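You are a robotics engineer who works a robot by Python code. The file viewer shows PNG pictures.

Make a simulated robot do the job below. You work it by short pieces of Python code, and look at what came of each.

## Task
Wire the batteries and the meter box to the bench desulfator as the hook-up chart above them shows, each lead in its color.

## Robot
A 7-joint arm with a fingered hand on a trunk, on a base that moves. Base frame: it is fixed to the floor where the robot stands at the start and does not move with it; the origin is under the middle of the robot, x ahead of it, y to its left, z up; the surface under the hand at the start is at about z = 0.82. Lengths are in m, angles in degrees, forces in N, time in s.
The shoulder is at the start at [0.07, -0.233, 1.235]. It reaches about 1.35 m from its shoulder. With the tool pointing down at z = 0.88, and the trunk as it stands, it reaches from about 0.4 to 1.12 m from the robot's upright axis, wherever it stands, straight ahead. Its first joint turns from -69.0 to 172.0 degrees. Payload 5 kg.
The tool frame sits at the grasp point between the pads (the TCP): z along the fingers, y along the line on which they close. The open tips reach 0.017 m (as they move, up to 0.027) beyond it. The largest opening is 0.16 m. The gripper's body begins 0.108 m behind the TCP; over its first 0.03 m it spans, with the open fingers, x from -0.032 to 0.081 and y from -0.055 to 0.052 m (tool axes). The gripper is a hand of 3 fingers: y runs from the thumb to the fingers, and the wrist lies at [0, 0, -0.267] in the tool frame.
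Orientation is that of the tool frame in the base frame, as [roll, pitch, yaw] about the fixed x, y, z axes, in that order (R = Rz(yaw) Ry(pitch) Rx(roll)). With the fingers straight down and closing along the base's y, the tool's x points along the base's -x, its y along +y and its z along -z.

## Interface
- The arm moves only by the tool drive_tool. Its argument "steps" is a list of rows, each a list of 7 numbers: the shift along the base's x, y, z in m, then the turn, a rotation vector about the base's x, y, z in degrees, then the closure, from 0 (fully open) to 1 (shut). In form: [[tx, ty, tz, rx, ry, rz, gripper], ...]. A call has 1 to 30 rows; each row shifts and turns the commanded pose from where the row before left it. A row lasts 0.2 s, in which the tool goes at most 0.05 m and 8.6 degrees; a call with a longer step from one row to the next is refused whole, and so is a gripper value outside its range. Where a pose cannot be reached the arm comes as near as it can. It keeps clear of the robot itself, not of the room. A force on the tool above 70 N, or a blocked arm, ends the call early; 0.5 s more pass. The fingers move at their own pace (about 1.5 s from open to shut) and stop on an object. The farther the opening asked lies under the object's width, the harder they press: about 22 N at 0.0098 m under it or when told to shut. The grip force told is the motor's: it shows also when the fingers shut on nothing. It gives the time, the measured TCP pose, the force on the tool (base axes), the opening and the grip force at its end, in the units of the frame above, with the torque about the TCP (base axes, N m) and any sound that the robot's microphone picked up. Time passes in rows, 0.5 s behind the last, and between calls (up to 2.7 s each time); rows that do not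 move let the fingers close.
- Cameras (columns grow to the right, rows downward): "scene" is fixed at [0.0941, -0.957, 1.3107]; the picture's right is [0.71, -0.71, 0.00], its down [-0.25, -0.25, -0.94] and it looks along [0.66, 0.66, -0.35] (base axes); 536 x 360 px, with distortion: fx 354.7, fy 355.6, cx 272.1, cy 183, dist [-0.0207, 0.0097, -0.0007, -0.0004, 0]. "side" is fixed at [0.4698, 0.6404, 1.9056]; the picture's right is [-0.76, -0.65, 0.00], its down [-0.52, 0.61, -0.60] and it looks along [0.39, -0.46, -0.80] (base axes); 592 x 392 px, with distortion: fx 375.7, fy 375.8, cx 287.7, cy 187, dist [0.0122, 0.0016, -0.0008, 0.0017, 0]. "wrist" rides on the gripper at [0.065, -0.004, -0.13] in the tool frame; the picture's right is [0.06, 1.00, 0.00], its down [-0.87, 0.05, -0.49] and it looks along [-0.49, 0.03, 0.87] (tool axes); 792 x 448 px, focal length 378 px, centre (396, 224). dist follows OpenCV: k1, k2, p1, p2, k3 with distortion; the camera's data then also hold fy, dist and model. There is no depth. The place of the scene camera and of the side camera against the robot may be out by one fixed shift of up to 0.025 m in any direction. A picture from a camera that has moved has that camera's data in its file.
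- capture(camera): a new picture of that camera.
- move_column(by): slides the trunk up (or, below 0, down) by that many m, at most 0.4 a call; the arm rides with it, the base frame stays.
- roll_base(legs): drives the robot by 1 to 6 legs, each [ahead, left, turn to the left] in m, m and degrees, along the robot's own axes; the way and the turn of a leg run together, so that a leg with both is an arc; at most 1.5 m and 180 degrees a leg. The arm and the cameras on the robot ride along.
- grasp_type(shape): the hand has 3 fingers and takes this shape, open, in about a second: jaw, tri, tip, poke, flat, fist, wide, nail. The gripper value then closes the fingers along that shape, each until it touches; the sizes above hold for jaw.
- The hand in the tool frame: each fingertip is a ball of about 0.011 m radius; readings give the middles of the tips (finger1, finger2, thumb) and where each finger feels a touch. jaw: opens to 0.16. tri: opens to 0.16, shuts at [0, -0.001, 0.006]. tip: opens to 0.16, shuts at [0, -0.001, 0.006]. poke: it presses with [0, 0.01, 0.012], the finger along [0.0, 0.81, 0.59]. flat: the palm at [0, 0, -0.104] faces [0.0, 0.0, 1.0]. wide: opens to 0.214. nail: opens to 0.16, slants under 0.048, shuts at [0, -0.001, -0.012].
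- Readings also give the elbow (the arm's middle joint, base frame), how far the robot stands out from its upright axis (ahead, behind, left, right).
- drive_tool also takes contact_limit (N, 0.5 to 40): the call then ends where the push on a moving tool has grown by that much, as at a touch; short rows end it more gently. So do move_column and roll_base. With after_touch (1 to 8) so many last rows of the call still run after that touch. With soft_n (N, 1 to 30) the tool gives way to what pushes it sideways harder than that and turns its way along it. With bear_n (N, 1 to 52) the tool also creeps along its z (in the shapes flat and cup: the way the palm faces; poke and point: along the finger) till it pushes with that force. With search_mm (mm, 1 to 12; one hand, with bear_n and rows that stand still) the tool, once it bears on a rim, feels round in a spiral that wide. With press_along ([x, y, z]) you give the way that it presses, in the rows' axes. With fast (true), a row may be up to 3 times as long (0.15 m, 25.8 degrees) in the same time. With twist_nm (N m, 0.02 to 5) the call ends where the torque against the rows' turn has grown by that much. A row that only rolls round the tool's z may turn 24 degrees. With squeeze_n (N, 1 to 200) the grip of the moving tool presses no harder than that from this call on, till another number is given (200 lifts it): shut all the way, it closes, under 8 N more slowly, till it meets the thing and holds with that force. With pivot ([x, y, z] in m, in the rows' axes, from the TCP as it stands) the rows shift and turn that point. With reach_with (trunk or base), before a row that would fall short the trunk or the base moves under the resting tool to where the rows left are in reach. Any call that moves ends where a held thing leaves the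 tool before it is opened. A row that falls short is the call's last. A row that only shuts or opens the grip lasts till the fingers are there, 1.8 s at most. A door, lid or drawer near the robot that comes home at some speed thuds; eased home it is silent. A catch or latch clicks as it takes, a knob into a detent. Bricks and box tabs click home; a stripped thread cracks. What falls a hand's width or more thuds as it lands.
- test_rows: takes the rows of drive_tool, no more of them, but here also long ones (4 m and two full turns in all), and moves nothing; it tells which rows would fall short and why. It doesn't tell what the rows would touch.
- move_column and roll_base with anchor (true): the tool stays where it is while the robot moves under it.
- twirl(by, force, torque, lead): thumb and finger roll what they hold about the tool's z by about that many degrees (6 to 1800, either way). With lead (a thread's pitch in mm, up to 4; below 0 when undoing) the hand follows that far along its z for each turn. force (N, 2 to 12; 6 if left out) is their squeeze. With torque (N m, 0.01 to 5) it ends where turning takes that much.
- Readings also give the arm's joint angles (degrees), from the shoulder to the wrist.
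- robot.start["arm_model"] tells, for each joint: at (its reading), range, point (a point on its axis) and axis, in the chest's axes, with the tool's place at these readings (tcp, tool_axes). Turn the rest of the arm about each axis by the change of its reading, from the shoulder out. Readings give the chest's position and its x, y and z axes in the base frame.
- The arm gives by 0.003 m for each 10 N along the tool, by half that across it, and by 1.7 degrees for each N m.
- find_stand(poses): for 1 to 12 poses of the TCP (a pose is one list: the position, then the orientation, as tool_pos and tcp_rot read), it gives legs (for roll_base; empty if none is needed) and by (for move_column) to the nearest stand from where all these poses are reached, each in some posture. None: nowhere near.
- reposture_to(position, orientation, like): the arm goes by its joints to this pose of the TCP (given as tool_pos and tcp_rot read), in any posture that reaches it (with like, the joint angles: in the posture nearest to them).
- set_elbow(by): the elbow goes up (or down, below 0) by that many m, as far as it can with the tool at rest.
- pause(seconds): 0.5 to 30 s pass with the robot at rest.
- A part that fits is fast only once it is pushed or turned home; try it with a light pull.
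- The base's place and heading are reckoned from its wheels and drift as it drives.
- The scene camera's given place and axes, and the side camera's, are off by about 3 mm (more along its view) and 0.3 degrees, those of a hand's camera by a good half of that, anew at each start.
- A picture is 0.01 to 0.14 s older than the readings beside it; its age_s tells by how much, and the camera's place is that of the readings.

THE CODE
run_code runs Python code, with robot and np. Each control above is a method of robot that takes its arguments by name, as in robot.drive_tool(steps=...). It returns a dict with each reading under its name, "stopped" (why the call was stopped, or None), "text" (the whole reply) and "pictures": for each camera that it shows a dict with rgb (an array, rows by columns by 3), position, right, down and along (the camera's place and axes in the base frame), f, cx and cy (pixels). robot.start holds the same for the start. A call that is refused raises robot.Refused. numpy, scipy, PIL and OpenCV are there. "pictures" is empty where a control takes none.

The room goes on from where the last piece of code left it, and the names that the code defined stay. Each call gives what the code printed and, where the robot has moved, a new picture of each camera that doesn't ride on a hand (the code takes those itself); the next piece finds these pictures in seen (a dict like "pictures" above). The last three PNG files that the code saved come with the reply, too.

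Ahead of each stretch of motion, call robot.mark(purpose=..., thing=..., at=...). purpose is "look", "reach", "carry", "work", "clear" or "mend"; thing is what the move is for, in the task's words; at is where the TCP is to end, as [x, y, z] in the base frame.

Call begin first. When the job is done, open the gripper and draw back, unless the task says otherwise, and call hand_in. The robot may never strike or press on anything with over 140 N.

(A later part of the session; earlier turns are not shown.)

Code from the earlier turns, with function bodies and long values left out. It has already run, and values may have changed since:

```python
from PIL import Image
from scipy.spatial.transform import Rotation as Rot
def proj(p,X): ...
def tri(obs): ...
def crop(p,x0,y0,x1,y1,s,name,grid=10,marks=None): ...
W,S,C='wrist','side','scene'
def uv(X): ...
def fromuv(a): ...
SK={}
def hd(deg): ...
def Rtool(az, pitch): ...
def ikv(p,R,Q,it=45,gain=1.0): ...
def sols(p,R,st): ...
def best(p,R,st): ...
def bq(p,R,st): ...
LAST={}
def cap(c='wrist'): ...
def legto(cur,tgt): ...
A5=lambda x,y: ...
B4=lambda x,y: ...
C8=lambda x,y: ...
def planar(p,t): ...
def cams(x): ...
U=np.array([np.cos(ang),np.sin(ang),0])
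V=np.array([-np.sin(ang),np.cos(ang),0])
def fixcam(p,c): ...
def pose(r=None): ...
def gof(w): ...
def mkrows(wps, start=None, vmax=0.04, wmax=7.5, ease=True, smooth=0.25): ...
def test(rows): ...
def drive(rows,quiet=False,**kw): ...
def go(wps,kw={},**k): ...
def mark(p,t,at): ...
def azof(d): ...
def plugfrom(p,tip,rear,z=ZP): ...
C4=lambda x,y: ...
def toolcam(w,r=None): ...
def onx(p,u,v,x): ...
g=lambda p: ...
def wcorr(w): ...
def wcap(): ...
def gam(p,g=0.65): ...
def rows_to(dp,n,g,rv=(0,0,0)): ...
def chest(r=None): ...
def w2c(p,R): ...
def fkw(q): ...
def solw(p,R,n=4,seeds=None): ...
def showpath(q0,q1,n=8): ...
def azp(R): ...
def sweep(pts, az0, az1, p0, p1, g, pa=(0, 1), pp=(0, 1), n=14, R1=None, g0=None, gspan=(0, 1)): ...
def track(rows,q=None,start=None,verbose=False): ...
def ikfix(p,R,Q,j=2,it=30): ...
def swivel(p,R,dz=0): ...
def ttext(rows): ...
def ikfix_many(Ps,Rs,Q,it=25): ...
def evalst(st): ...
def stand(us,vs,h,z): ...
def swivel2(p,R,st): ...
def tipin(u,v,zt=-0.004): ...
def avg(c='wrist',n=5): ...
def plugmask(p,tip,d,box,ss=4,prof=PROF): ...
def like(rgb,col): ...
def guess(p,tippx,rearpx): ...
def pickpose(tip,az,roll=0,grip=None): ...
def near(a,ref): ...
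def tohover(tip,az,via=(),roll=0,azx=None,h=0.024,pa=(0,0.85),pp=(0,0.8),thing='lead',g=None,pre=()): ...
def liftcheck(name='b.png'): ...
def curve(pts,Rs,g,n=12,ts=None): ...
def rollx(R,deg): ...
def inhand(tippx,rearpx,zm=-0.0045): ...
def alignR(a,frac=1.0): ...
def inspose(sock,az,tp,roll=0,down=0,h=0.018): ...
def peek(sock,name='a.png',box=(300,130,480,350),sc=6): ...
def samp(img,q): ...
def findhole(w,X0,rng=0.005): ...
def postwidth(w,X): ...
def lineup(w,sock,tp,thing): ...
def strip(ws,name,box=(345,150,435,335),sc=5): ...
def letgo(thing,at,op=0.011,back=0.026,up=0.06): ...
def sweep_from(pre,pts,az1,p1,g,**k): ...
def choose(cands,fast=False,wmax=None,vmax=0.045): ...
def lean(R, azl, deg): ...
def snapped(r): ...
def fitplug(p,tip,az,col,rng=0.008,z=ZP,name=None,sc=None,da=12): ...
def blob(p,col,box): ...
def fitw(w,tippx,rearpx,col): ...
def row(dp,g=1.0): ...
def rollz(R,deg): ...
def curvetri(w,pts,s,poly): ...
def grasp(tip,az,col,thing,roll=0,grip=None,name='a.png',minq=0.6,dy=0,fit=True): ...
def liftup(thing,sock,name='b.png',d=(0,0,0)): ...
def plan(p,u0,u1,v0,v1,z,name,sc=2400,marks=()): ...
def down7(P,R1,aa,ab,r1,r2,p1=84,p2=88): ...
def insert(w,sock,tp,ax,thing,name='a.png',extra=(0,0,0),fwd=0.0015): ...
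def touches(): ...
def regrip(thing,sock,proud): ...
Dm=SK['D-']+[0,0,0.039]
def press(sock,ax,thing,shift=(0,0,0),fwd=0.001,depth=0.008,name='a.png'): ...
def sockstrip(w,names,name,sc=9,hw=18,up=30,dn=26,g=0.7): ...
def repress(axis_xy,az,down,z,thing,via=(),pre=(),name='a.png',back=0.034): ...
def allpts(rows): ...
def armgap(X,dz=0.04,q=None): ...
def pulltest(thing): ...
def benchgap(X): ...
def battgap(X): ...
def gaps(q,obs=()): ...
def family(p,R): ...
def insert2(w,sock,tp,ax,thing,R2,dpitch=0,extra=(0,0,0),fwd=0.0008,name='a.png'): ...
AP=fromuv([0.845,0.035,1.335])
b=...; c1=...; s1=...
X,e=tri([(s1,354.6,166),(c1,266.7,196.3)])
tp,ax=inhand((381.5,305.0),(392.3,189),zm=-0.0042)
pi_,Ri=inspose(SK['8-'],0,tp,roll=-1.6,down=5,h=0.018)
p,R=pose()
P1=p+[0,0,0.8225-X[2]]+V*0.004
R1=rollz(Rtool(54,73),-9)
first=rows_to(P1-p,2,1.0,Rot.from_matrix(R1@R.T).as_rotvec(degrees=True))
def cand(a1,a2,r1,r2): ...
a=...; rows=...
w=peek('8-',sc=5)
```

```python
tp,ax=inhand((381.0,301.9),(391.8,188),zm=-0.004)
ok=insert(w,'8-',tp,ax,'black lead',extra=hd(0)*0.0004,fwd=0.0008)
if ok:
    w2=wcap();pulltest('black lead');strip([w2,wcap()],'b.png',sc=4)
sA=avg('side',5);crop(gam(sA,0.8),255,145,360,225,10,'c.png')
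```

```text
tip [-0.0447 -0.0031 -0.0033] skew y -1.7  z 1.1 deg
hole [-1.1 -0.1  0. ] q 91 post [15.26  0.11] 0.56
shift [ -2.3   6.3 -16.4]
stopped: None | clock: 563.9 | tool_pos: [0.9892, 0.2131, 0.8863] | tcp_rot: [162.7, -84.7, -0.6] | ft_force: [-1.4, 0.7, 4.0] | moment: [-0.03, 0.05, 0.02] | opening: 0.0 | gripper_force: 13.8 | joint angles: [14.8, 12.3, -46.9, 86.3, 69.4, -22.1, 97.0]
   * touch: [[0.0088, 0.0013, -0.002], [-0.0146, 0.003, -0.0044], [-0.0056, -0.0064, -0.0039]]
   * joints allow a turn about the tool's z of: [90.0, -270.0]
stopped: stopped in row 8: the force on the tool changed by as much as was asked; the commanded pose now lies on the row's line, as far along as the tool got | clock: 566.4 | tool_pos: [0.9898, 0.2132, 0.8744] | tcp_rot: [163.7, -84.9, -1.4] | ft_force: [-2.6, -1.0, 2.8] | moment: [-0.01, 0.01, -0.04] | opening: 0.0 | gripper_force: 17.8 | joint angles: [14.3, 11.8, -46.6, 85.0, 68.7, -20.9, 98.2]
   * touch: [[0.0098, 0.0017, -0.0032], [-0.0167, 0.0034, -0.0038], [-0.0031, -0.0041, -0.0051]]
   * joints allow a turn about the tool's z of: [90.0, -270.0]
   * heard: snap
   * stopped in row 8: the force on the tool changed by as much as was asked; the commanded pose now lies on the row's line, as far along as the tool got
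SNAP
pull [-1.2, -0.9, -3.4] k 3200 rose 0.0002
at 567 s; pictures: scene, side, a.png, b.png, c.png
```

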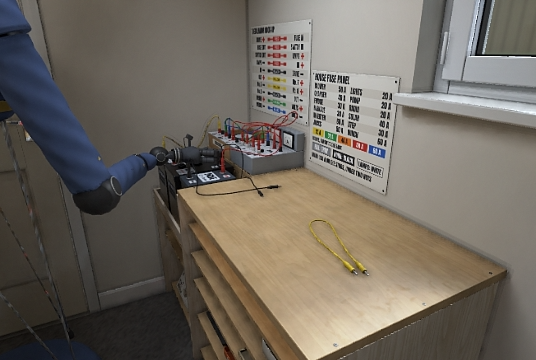

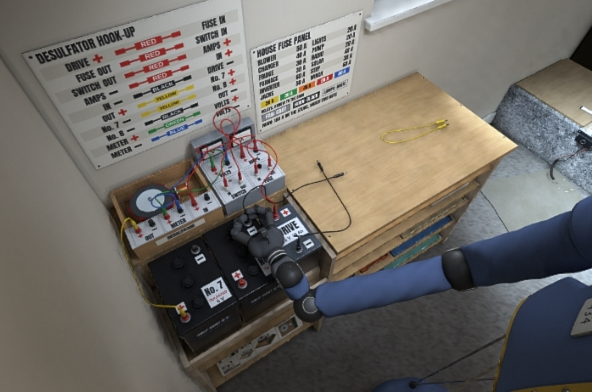

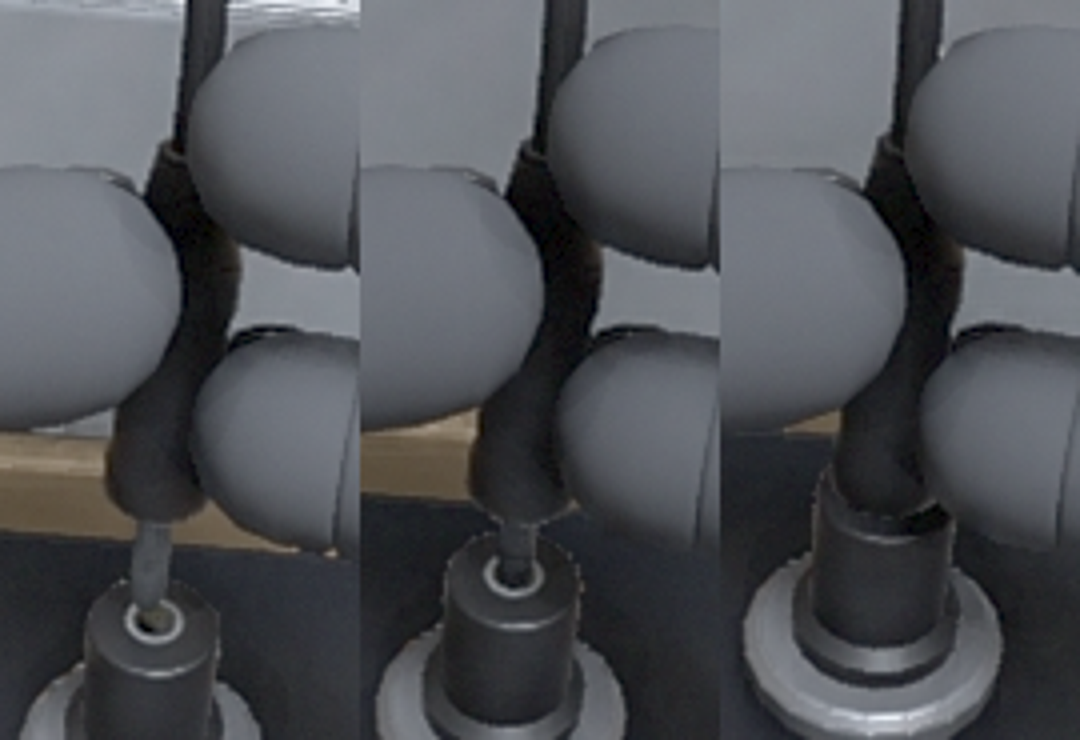

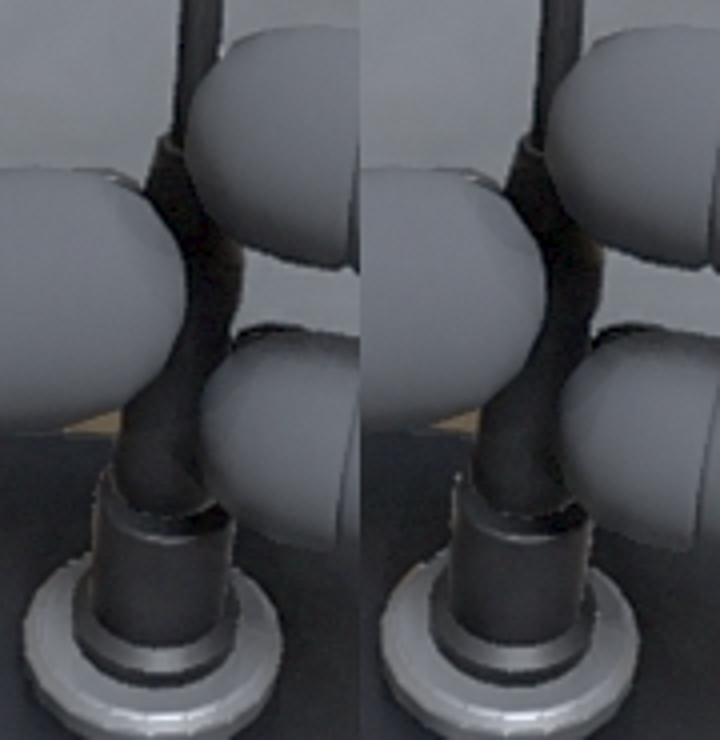

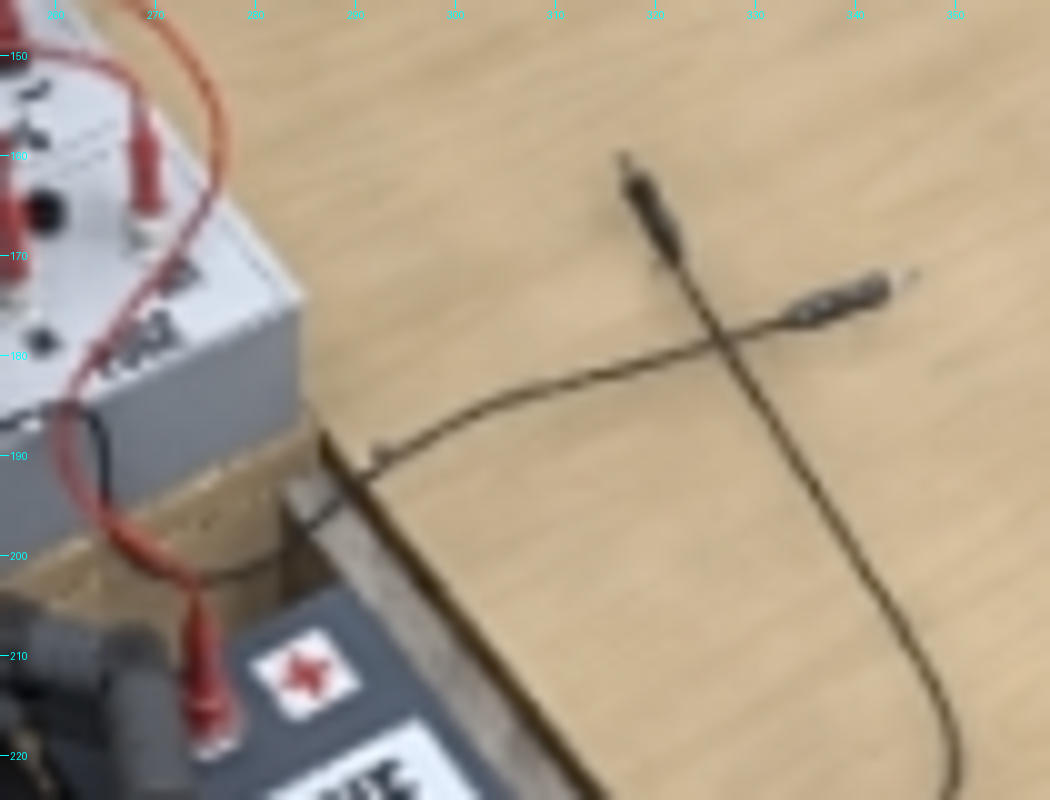

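```python
tK,aK,q=fitplug(sA,*guess(sA,(346.2,171.9),(332.3,176.8)),'black',name='c.png');print(uv(tK),aK,q)
OPEN=0.019;GRIP=0.0425
pg,Rg=pickpose(tK,aK)
pre=letgo('black lead',pg+[0,0,0.024],up=0.11)
c=[tohover(tK,aK,via=[fromuv([0.82,0.40,1.07]),fromuv([0.86,0.19,1.0])],azx=80,pre=pre,pa=pa,pp=pp)[0] for pa,pp in [((0.05,0.65),(0.05,0.85)),((0.05,0.55),(0.15,0.9))]]
rows=choose(c,vmax=0.046);r=drive(rows)
w=wcap();crop(gam(w,0.8),280,90,520,330,4,'a.png',marks=proj(w,[tK,tK-hd(aK)*0.055]))
```

```text
[0.8653 0.0955 0.828 ] -100.29977275098052 0.81
0 23 [ 72.  62. -97.  91. -68.  -9. 155.] 0.0 0.0043 every row is in reach
1 23 [ 68.  62. -90.  90. -70. -10. 154.] 6.5 0.0 every row is in reach
-> take 1
stopped: None | clock: 572.9 | tool_pos: [0.8731, -0.1373, 0.8458] | tcp_rot: [179.8, -0.1, 61.9] | ft_force: [0.4, -0.7, 0.0] | moment: [0.02, 0.01, 0.01] | opening: 0.0186 | gripper_force: 0.0 | joint angles: [55.6, 61.4, -71.4, 91.0, -77.7, -16.5, 152.2]
   * joints allow a turn about the tool's z of: [20.0, -330.0]
at 573 s; pictures: scene, side, c.png, a.png
```

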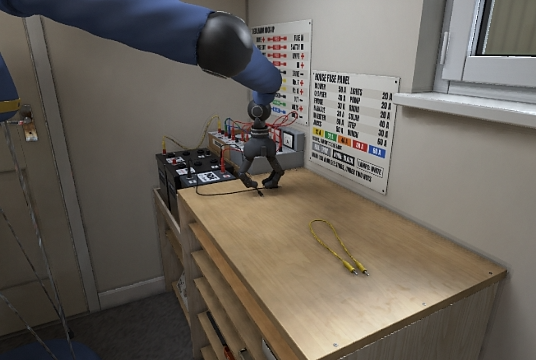

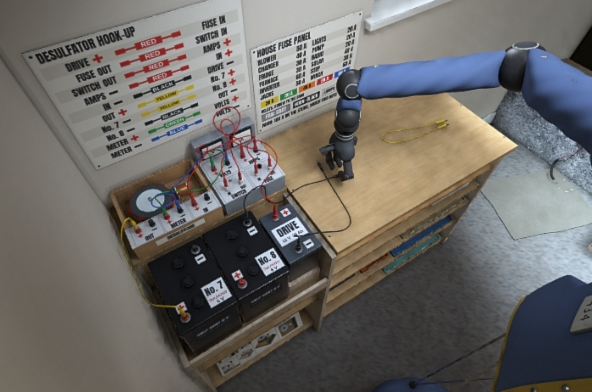

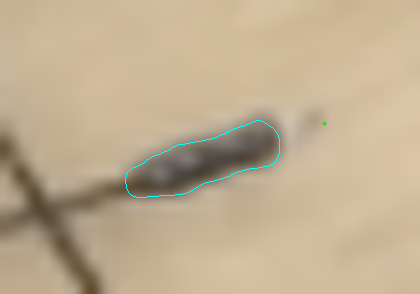

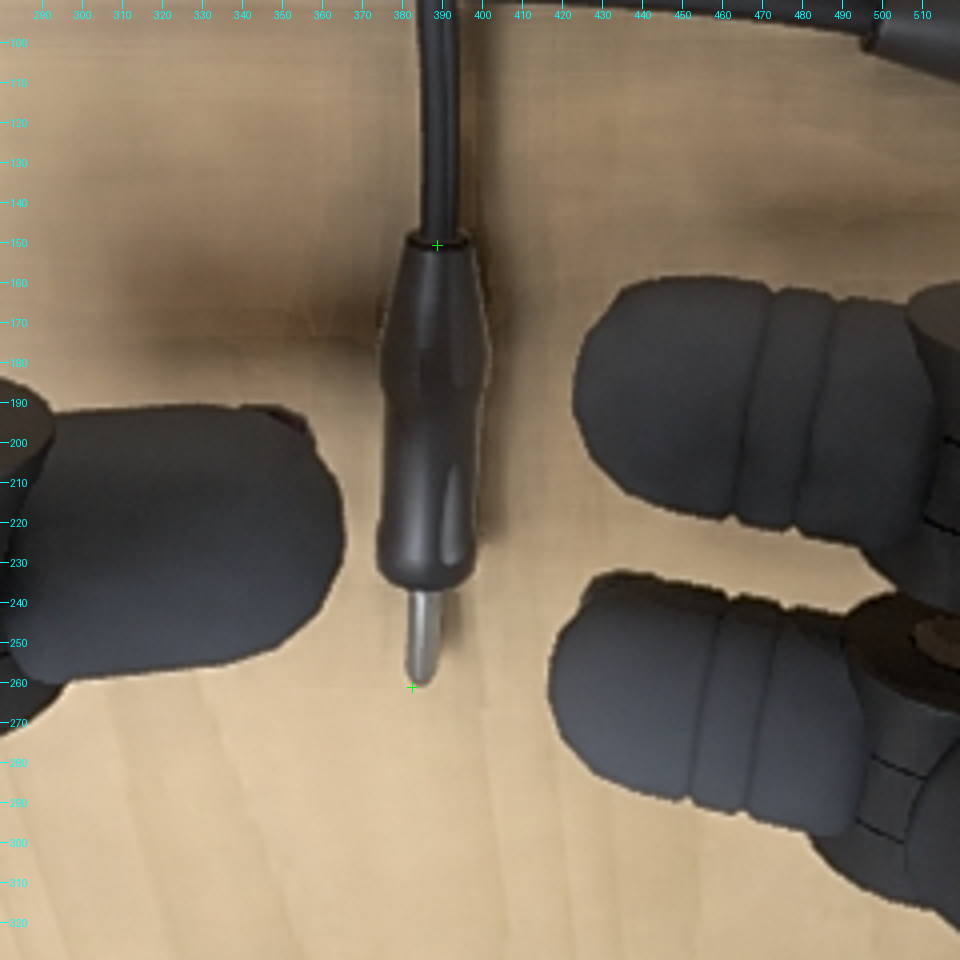

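```python
import inspect
print(pose())
```

```text
(array([ 0.8731, -0.1373,  0.8458]), array([[ 0.471 ,  0.8821,  0.0039],
       [ 0.8821, -0.471 , -0.0001],
       [ 0.0017,  0.0035, -1.    ]]))
at 573 s; pictures: none, as the robot has not moved
```

```python
from PIL import Image
s=cap('side');c=cap('scene')
Image.fromarray(s['rgb']).resize((1776,1176),Image.BICUBIC).save('a.png')
Image.fromarray(c['rgb']).resize((1608,1080),Image.BICUBIC).save('b.png')
```

```text
at 573 s; pictures: a.png, b.png
```

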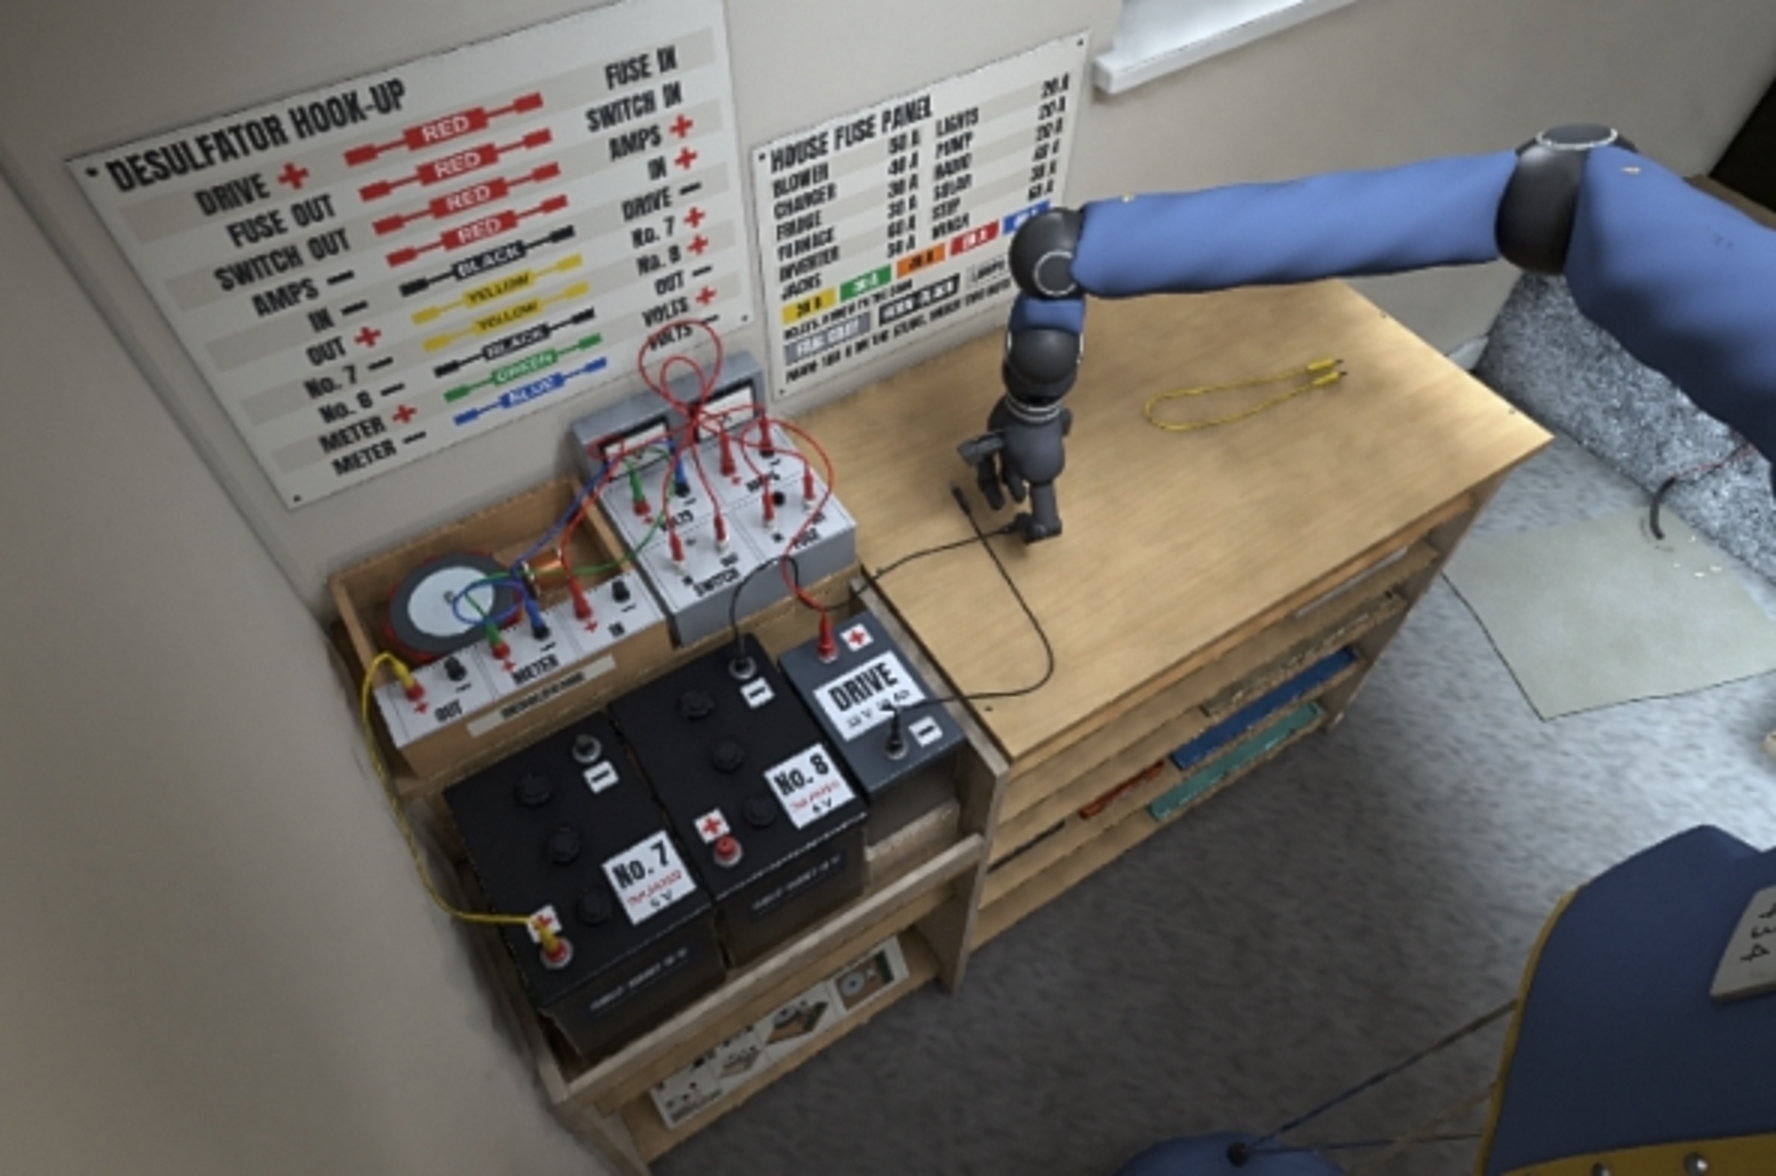

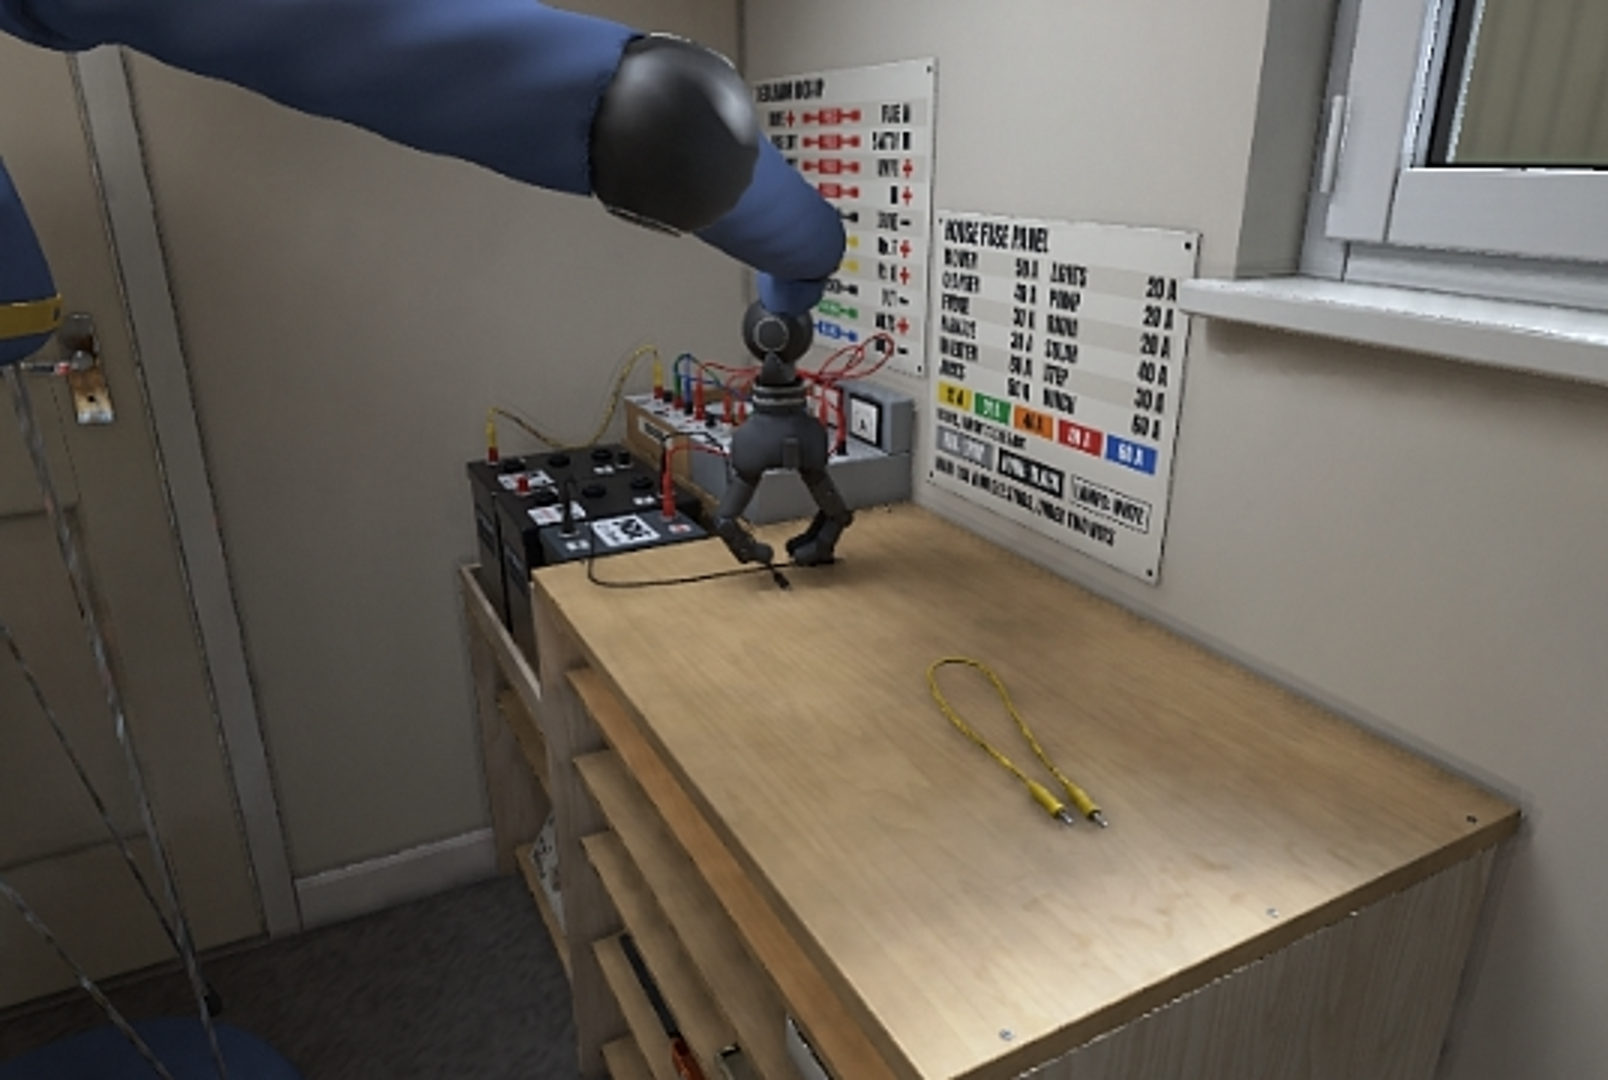

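```python
grasp(tK,aK,'black','black lead',fit=False)
w=liftup('black lead','O-')
print(LAST['opening'],LAST['gripper_force'],LAST['joint angles'])
```

```text
stopped: None | clock: 576.0 | tool_pos: [0.874, -0.1316, 0.8205] | tcp_rot: [179.9, -0.1, 61.9] | ft_force: [1.0, 0.6, 2.3] | moment: [-0.02, 0.05, 0.02] | opening: 0.0038 | gripper_force: 4.7 | joint angles: [54.0, 60.1, -71.6, 89.2, -75.7, -17.3, 151.1]
   * mean force: [0.12, 0.1, 0.69]
   * touch: [[0.0112, 0.0034, -0.0069], [-0.015, 0.0036, -0.0082], [-0.0016, -0.0067, -0.0077]]
   * joints allow a turn about the tool's z of: [20.0, -330.0]
stopped: None | clock: 577.1 | tool_pos: [0.8727, -0.1327, 0.8422] | tcp_rot: [179.9, 0.0, 61.9] | ft_force: [-0.3, 0.8, 0.0] | moment: [0.0, 0.02, -0.02] | opening: 0.0027 | gripper_force: 11.0 | joint angles: [56.7, 61.0, -73.2, 91.0, -76.9, -16.1, 152.8]
   * touch: [[0.0107, 0.0027, -0.0023], [-0.0142, 0.0025, -0.0064], [-0.0032, -0.0071, -0.0053]]
   * joints allow a turn about the tool's z of: [20.0, -330.0]
0.0027 11.0 [56.7, 61.0, -73.2, 91.0, -76.9, -16.1, 152.8]
at 577 s; pictures: scene, side, b.png
```

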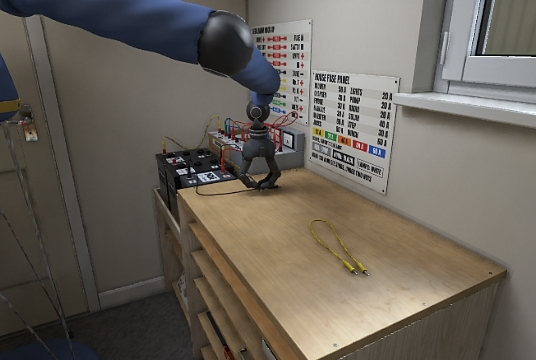

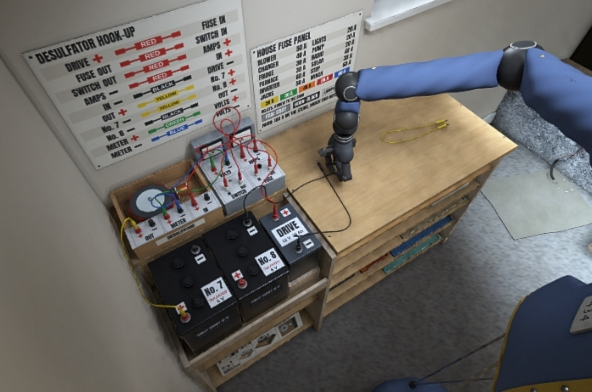

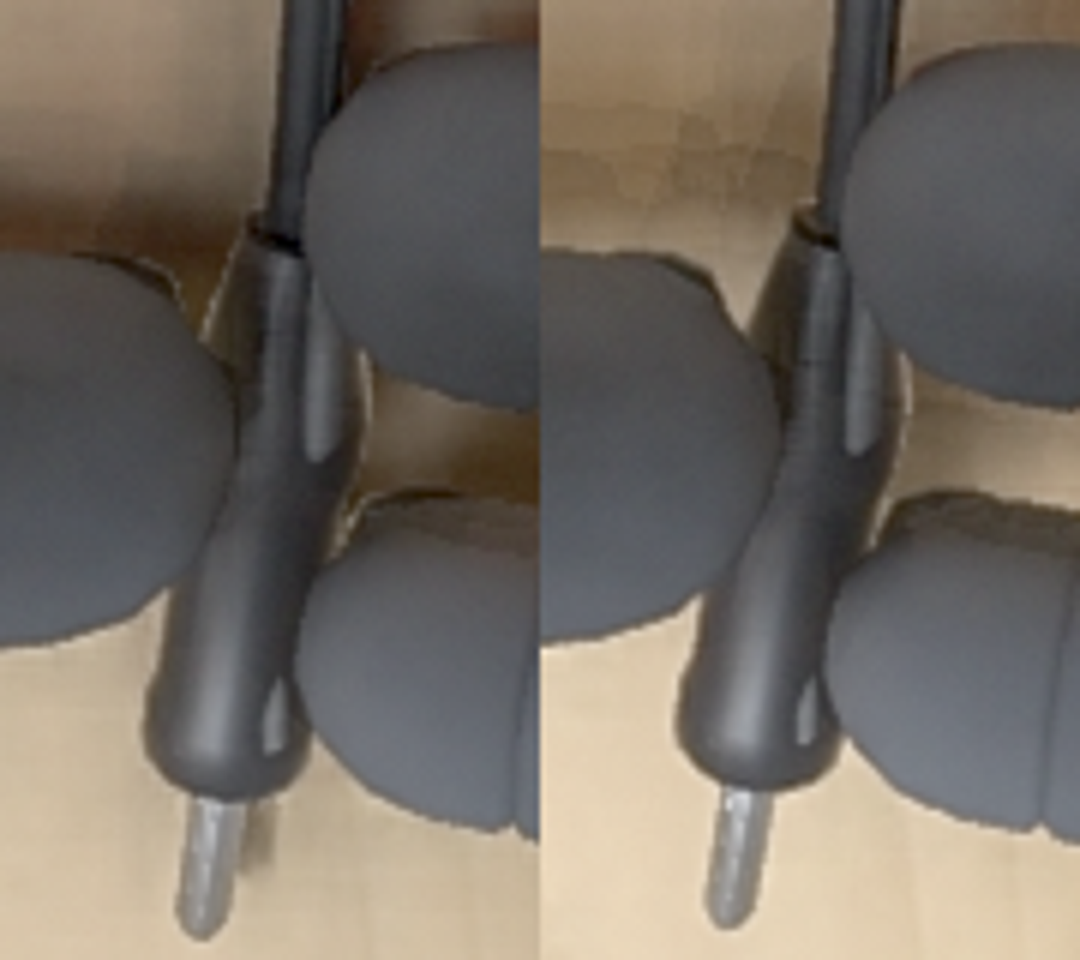

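```python
tp,ax=inhand((376.0,304.2),(391.3,186.5),zm=-0.004)
sk=np.degrees(ax[1])
p,R=pose();a0_,_=azp(R);print(uv(p),a0_)
ph,Ri=inspose(SK['O-'],1,tp,roll=sk,down=5,h=0.018);print(uv(ph),Ri@ax)
c=[]
for (a2,r2,a3,r3) in [(55,-10,30,-8),(60,-14,35,-12),(50,-6,25,-4)]:
    pts=[p,fromuv([0.868,0.15,0.95]),fromuv([0.83,0.30,1.08]),fromuv([0.81,0.50,1.12]),fromuv([0.885,0.70,1.10]),ph+fromuv([-0.008,-0.004,0.055]),ph]
    c.append(curve(pts,[R,rollz(Rtool(a0_,24),-4),rollz(Rtool(a2,66),r2),rollz(Rtool(a3,80),r3),Ri,Ri],1.0,n=26,ts=[0,0.14,0.38,0.58,0.86,1]))
rows=choose(c)
q,_,_=track(rows,verbose=True);print(gaps(q,[Dm,SK['7+']+[0,0,0.045],SK['8-']+[0,0,0.045]]))
```

```text
tip [-0.0444 -0.0052 -0.0052] skew y -3.7  z -1.9 deg
[0.8714 0.1408 0.8422] 79.7250305394712
[0.9865 0.7653 0.981 ] [-0.1145  0.0347 -0.9928]
0 24 [ 37.  -9. -43.  52.  63. -20.  98.] 11.4 0.0 every row is in reach
1 24 [ 37.  -9. -44.  52.  63. -21.  99.] 11.4 0.0 every row is in reach
2 24 [ 37.  -9. -42.  52.  63. -20.  98.] 9.4 0.0 every row is in reach
-> take 0
   0 [ 61.  64. -78.  94. -73. -12. 152.] 0.0
   3 [ 62.  77. -77. 105. -54.   2. 148.] 0.0
   6 [ 55.  83. -74. 118. -27.  -6. 158.] 0.0
   9 [ 46.  77. -75. 126.   3. -24. 153.] 0.0
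   12 [ 39.  55. -73. 127.  36. -51. 125.] 0.0
   15 [ 31.  24. -62. 112.  68. -49.  84.] 0.0
   18 [ 29.  -1. -45.  87.  69. -31.  75.] 0.0
   21 [ 36.  -9. -41.  61.  64. -22.  90.] 0.0
(np.float64(0.274), np.float64(0.143), [np.float64(0.25), np.float64(0.106), np.float64(0.291)], array([0.6305, 0.7499, 0.9758]))
at 577 s; pictures: scene, side
```

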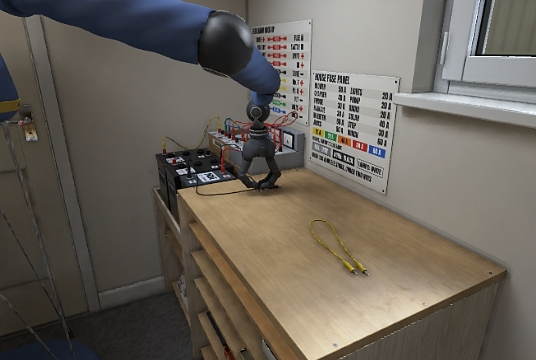

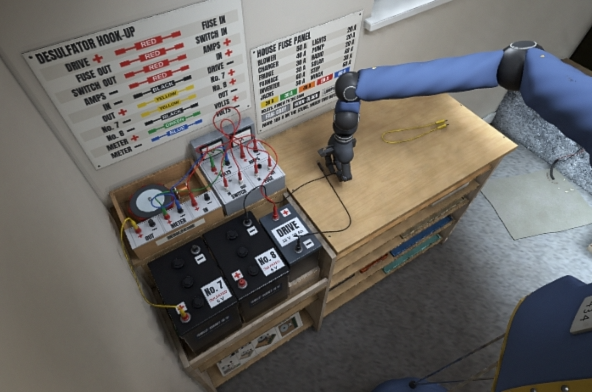

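```python
ph,Ri=inspose(SK['O-'],2.5,tp,roll=sk,down=4,h=0.018)
pts=[p,fromuv([0.868,0.15,0.95]),fromuv([0.83,0.30,1.08]),fromuv([0.81,0.50,1.12]),fromuv([0.885,0.70,1.10]),ph+fromuv([-0.008,-0.004,0.055]),ph]
rows=choose([curve(pts,[R,rollz(Rtool(a0_,24),-4),rollz(Rtool(55,66),-10),rollz(Rtool(30,80),-8),Ri,Ri],1.0,n=26,ts=[0,0.14,0.38,0.58,0.86,1])])
mark('carry','black lead',ph)
r=drive(rows,squeeze_n=12)
w=peek('O-');Image.fromarray(gam(w,0.8)['rgb']).resize((1584,896),Image.BICUBIC).save('b.png')
print(armgap(SK['7+']+[0,0,0.045]))
```

```text
0 24 [ 37.  -8. -44.  53.  62. -20.  99.] 11.4 0.0 every row is in reach
stopped: None | clock: 582.6 | tool_pos: [1.174, 0.4279, 0.9812] | tcp_rot: [139.6, -84.7, 25.5] | ft_force: [-1.5, 0.5, 1.0] | moment: [-0.03, 0.03, -0.06] | opening: 0.0008 | gripper_force: 11.9 | joint angles: [39.6, -4.2, -54.5, 53.9, 65.3, -28.4, 104.7]
   * touch: [[0.0087, 0.0029, -0.0012], [-0.0131, 0.0049, -0.0042], [-0.0053, -0.0056, -0.0037]]
   * joints allow a turn about the tool's z of: [80.0, -360.0]
[array([0.4813, 0.3464, 1.011 ]), array([0.6315, 0.7363, 0.9285]), array([0.7162, 0.7543, 0.9655])]
[np.float64(0.092), np.float64(0.078), np.float64(0.09)]
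at 583 s; pictures: scene, side, a.png, b.png
```

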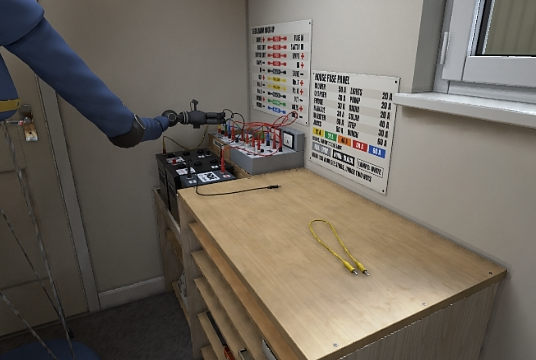

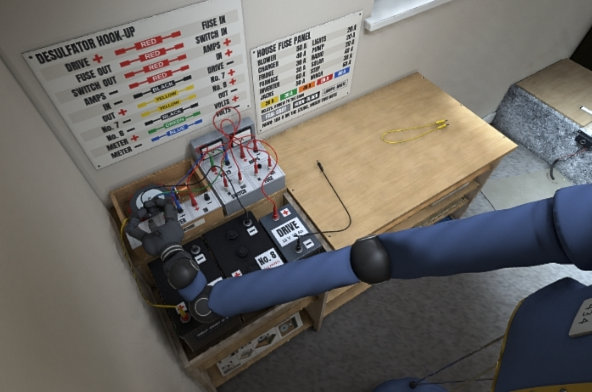

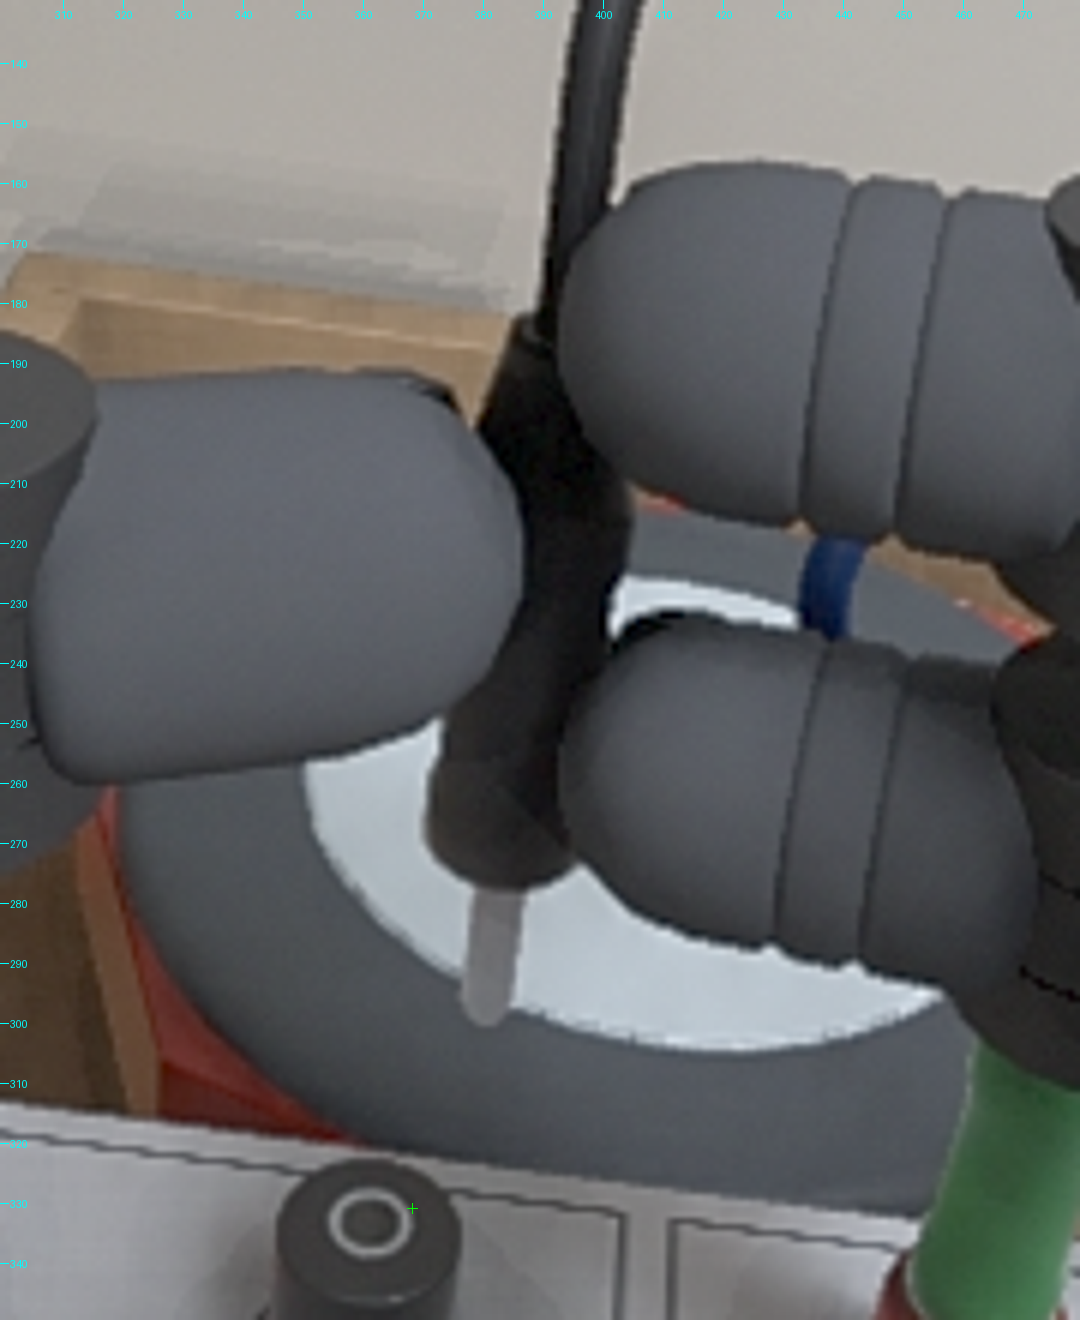

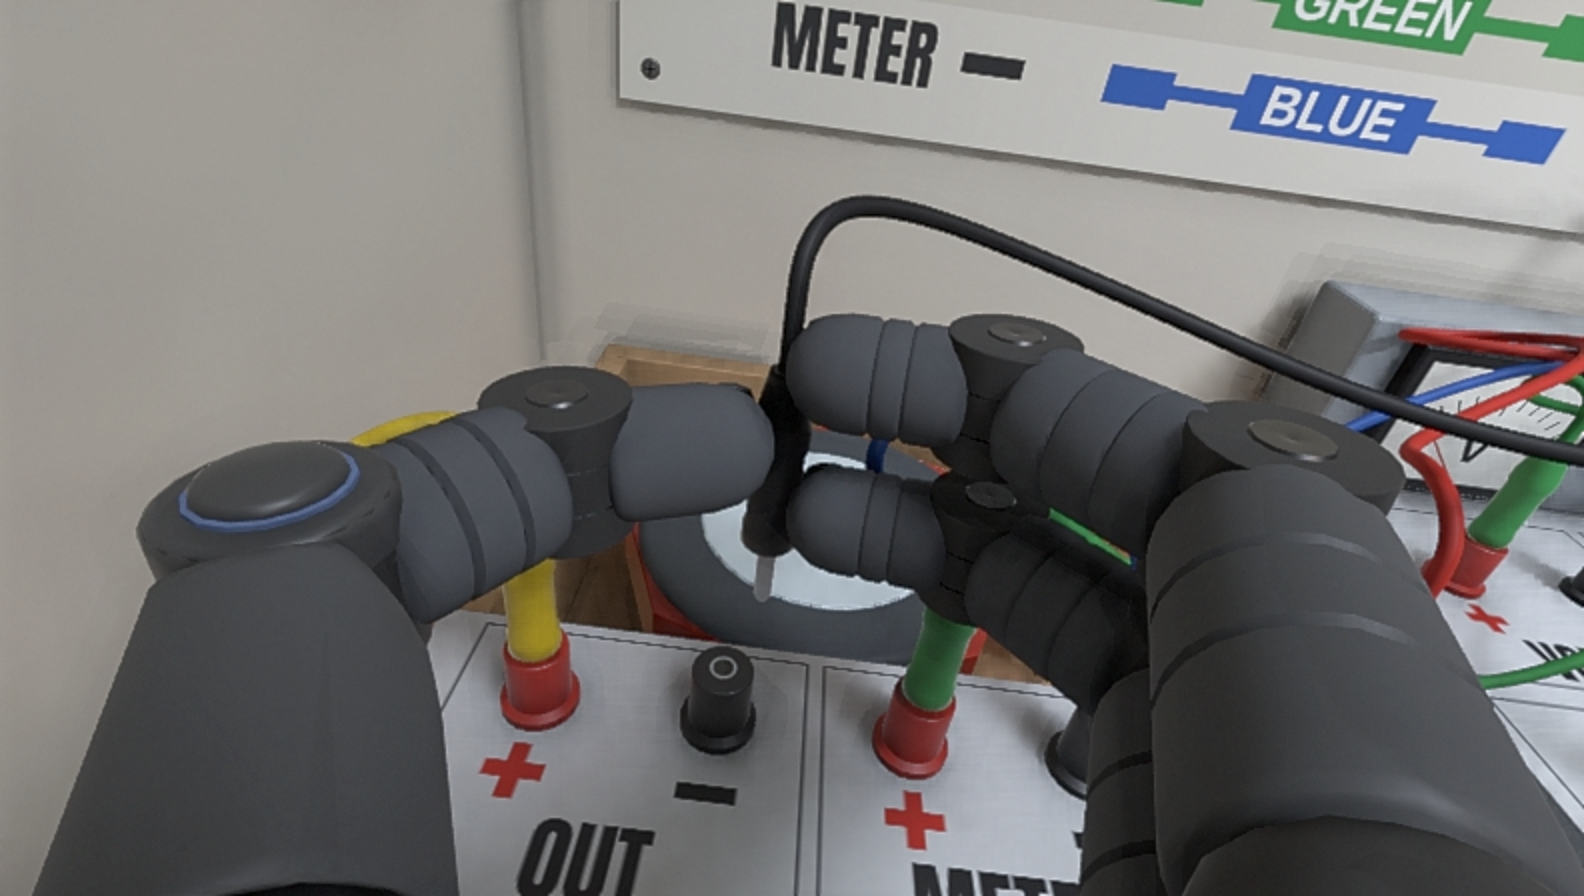

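```python
tp,ax=inhand((380.4,300.0),(391.0,185.0),zm=-0.003)
aw=w['R']@ax;print('axis uv',uv(aw),'tilt',np.degrees(np.arccos(-aw[2])))
X,q=findhole(w,SK['O-']);print(uv(X),q,proj(w,X),postwidth(w,X))
print(uv(w['p']+w['R']@tp))
```

```text
tip [-0.0441 -0.0034 -0.0028] skew y -1.6  z 0.4 deg
axis uv [-0.0634 -0.0353 -0.9974] tilt 4.159543972145289
[0.9754 0.7704 0.9189] 50.02370495200704 [361.3622 333.2988] (array([0.0139, 0.    ]), array([0.0001, 0.0001]))
[0.9799 0.7639 0.9368]
at 583 s; pictures: none, as the robot has not moved
```

```python
tp,ax=inhand((380.4,300.0),(391.0,185.0),zm=-0.0035)
ok=insert(w,'O-',tp,ax,'black lead',extra=hd(2.5)*0.0012,fwd=0.0004)
print(armgap(SK['7+']+[0,0,0.045],dz=0))
```

```text
tip [-0.0438 -0.0034 -0.0031] skew y -1.6  z 0.7 deg
hole [-0.9  3.4  0. ] q 50 post [13.93  0.04] 0.15
shift [ -2.    7.5 -16.2]
stopped: None | clock: 585.0 | tool_pos: [1.1715, 0.4342, 0.9567] | tcp_rot: [140.5, -84.6, 24.7] | ft_force: [0.2, 0.3, 1.2] | moment: [-0.01, -0.01, 0.0] | opening: 0.0003 | gripper_force: 13.8 | joint angles: [39.2, -5.7, -54.0, 50.0, 64.4, -26.1, 107.0]
   * touch: [[0.0086, 0.0014, -0.0029], [-0.0132, 0.0043, -0.0028], [-0.0052, -0.0062, -0.0032]]
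   * joints allow a turn about the tool's z of: [70.0, -360.0]
stopped: stopped in row 8: the force on the tool changed by as much as was asked; the commanded pose now lies on the row's line, as far along as the tool got | clock: 587.4 | tool_pos: [1.1716, 0.4353, 0.9435] | tcp_rot: [142.1, -84.5, 23.1] | ft_force: [0.0, 0.9, 3.4] | moment: [0.06, 0.06, 0.0] | opening: 0.0 | gripper_force: 18.3 | joint angles: [38.9, -6.5, -53.3, 47.9, 63.7, -24.5, 108.3]
   * touch: [[0.0099, 0.0027, -0.0028], [-0.0124, 0.0043, -0.002], [-0.006, -0.008, -0.0022]]
   * joints allow a turn about the tool's z of: [70.0, -360.0]
   * heard: snap
   * stopped in row 8: the force on the tool changed by as much as was asked; the commanded pose now lies on the row's line, as far along as the tool got
SNAP
[array([0.4638, 0.3626, 1.0481]), array([0.624 , 0.7408, 0.9354]), array([0.7111, 0.7597, 0.9657])]
[np.float64(0.097), np.float64(0.078), np.float64(0.086)]
at 587 s; pictures: scene, side, a.png
```

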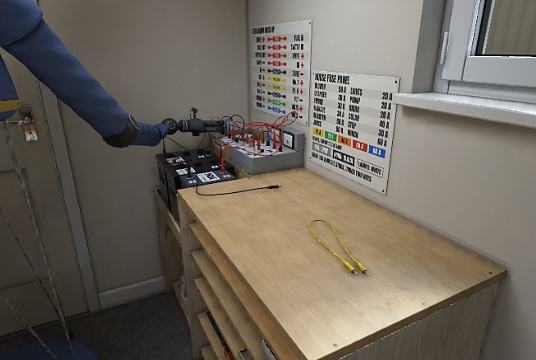

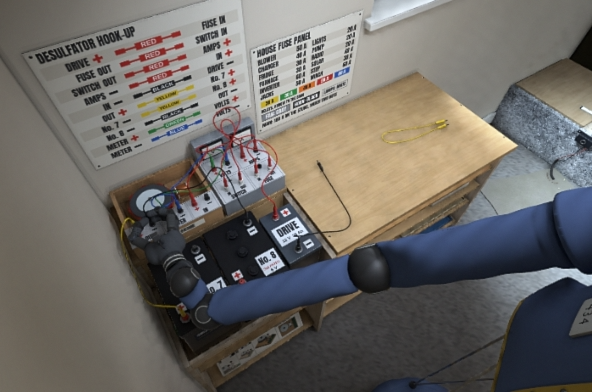

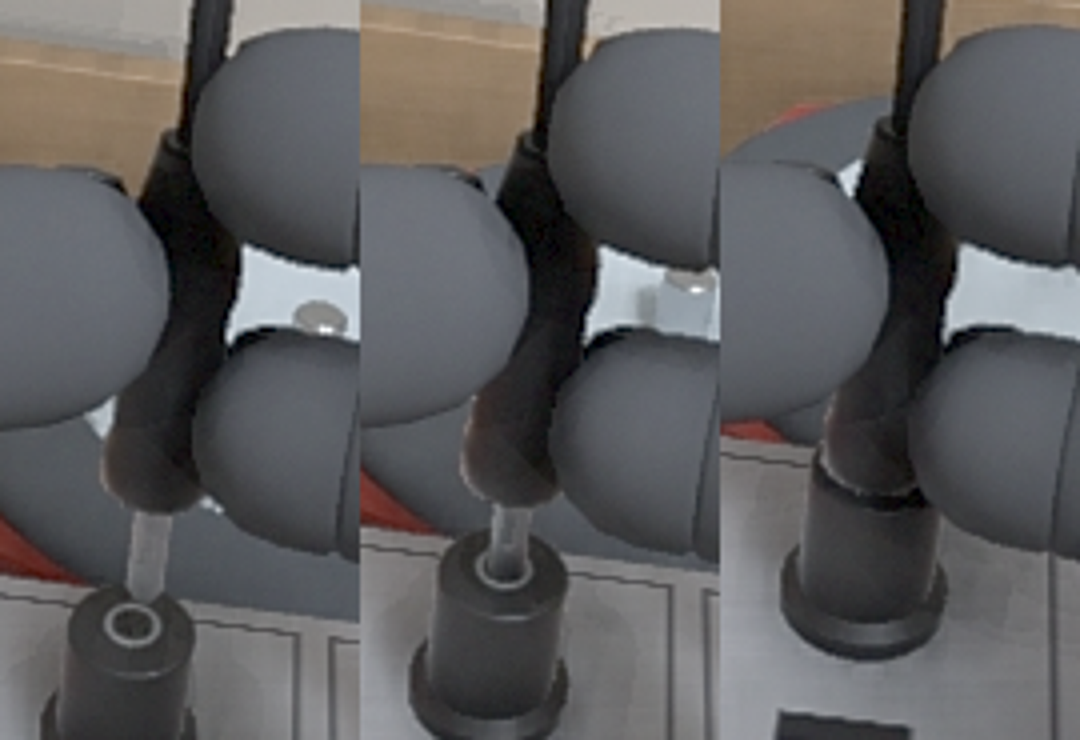

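```python
pulltest('black lead');w=wcap();crop(gam(w,0.6),340,230,440,330,8,'c.png')
s=avg('side');c=avg('scene')
crop(s,420,105,460,140,24,'a.png',grid=5);crop(c,330,250,380,285,20,'b.png',grid=5)
```

```text
pull [-0.7, 1.9, -1.8] k 3200 rose 0.0001
at 588 s; pictures: scene, side, c.png, a.png, b.png
```

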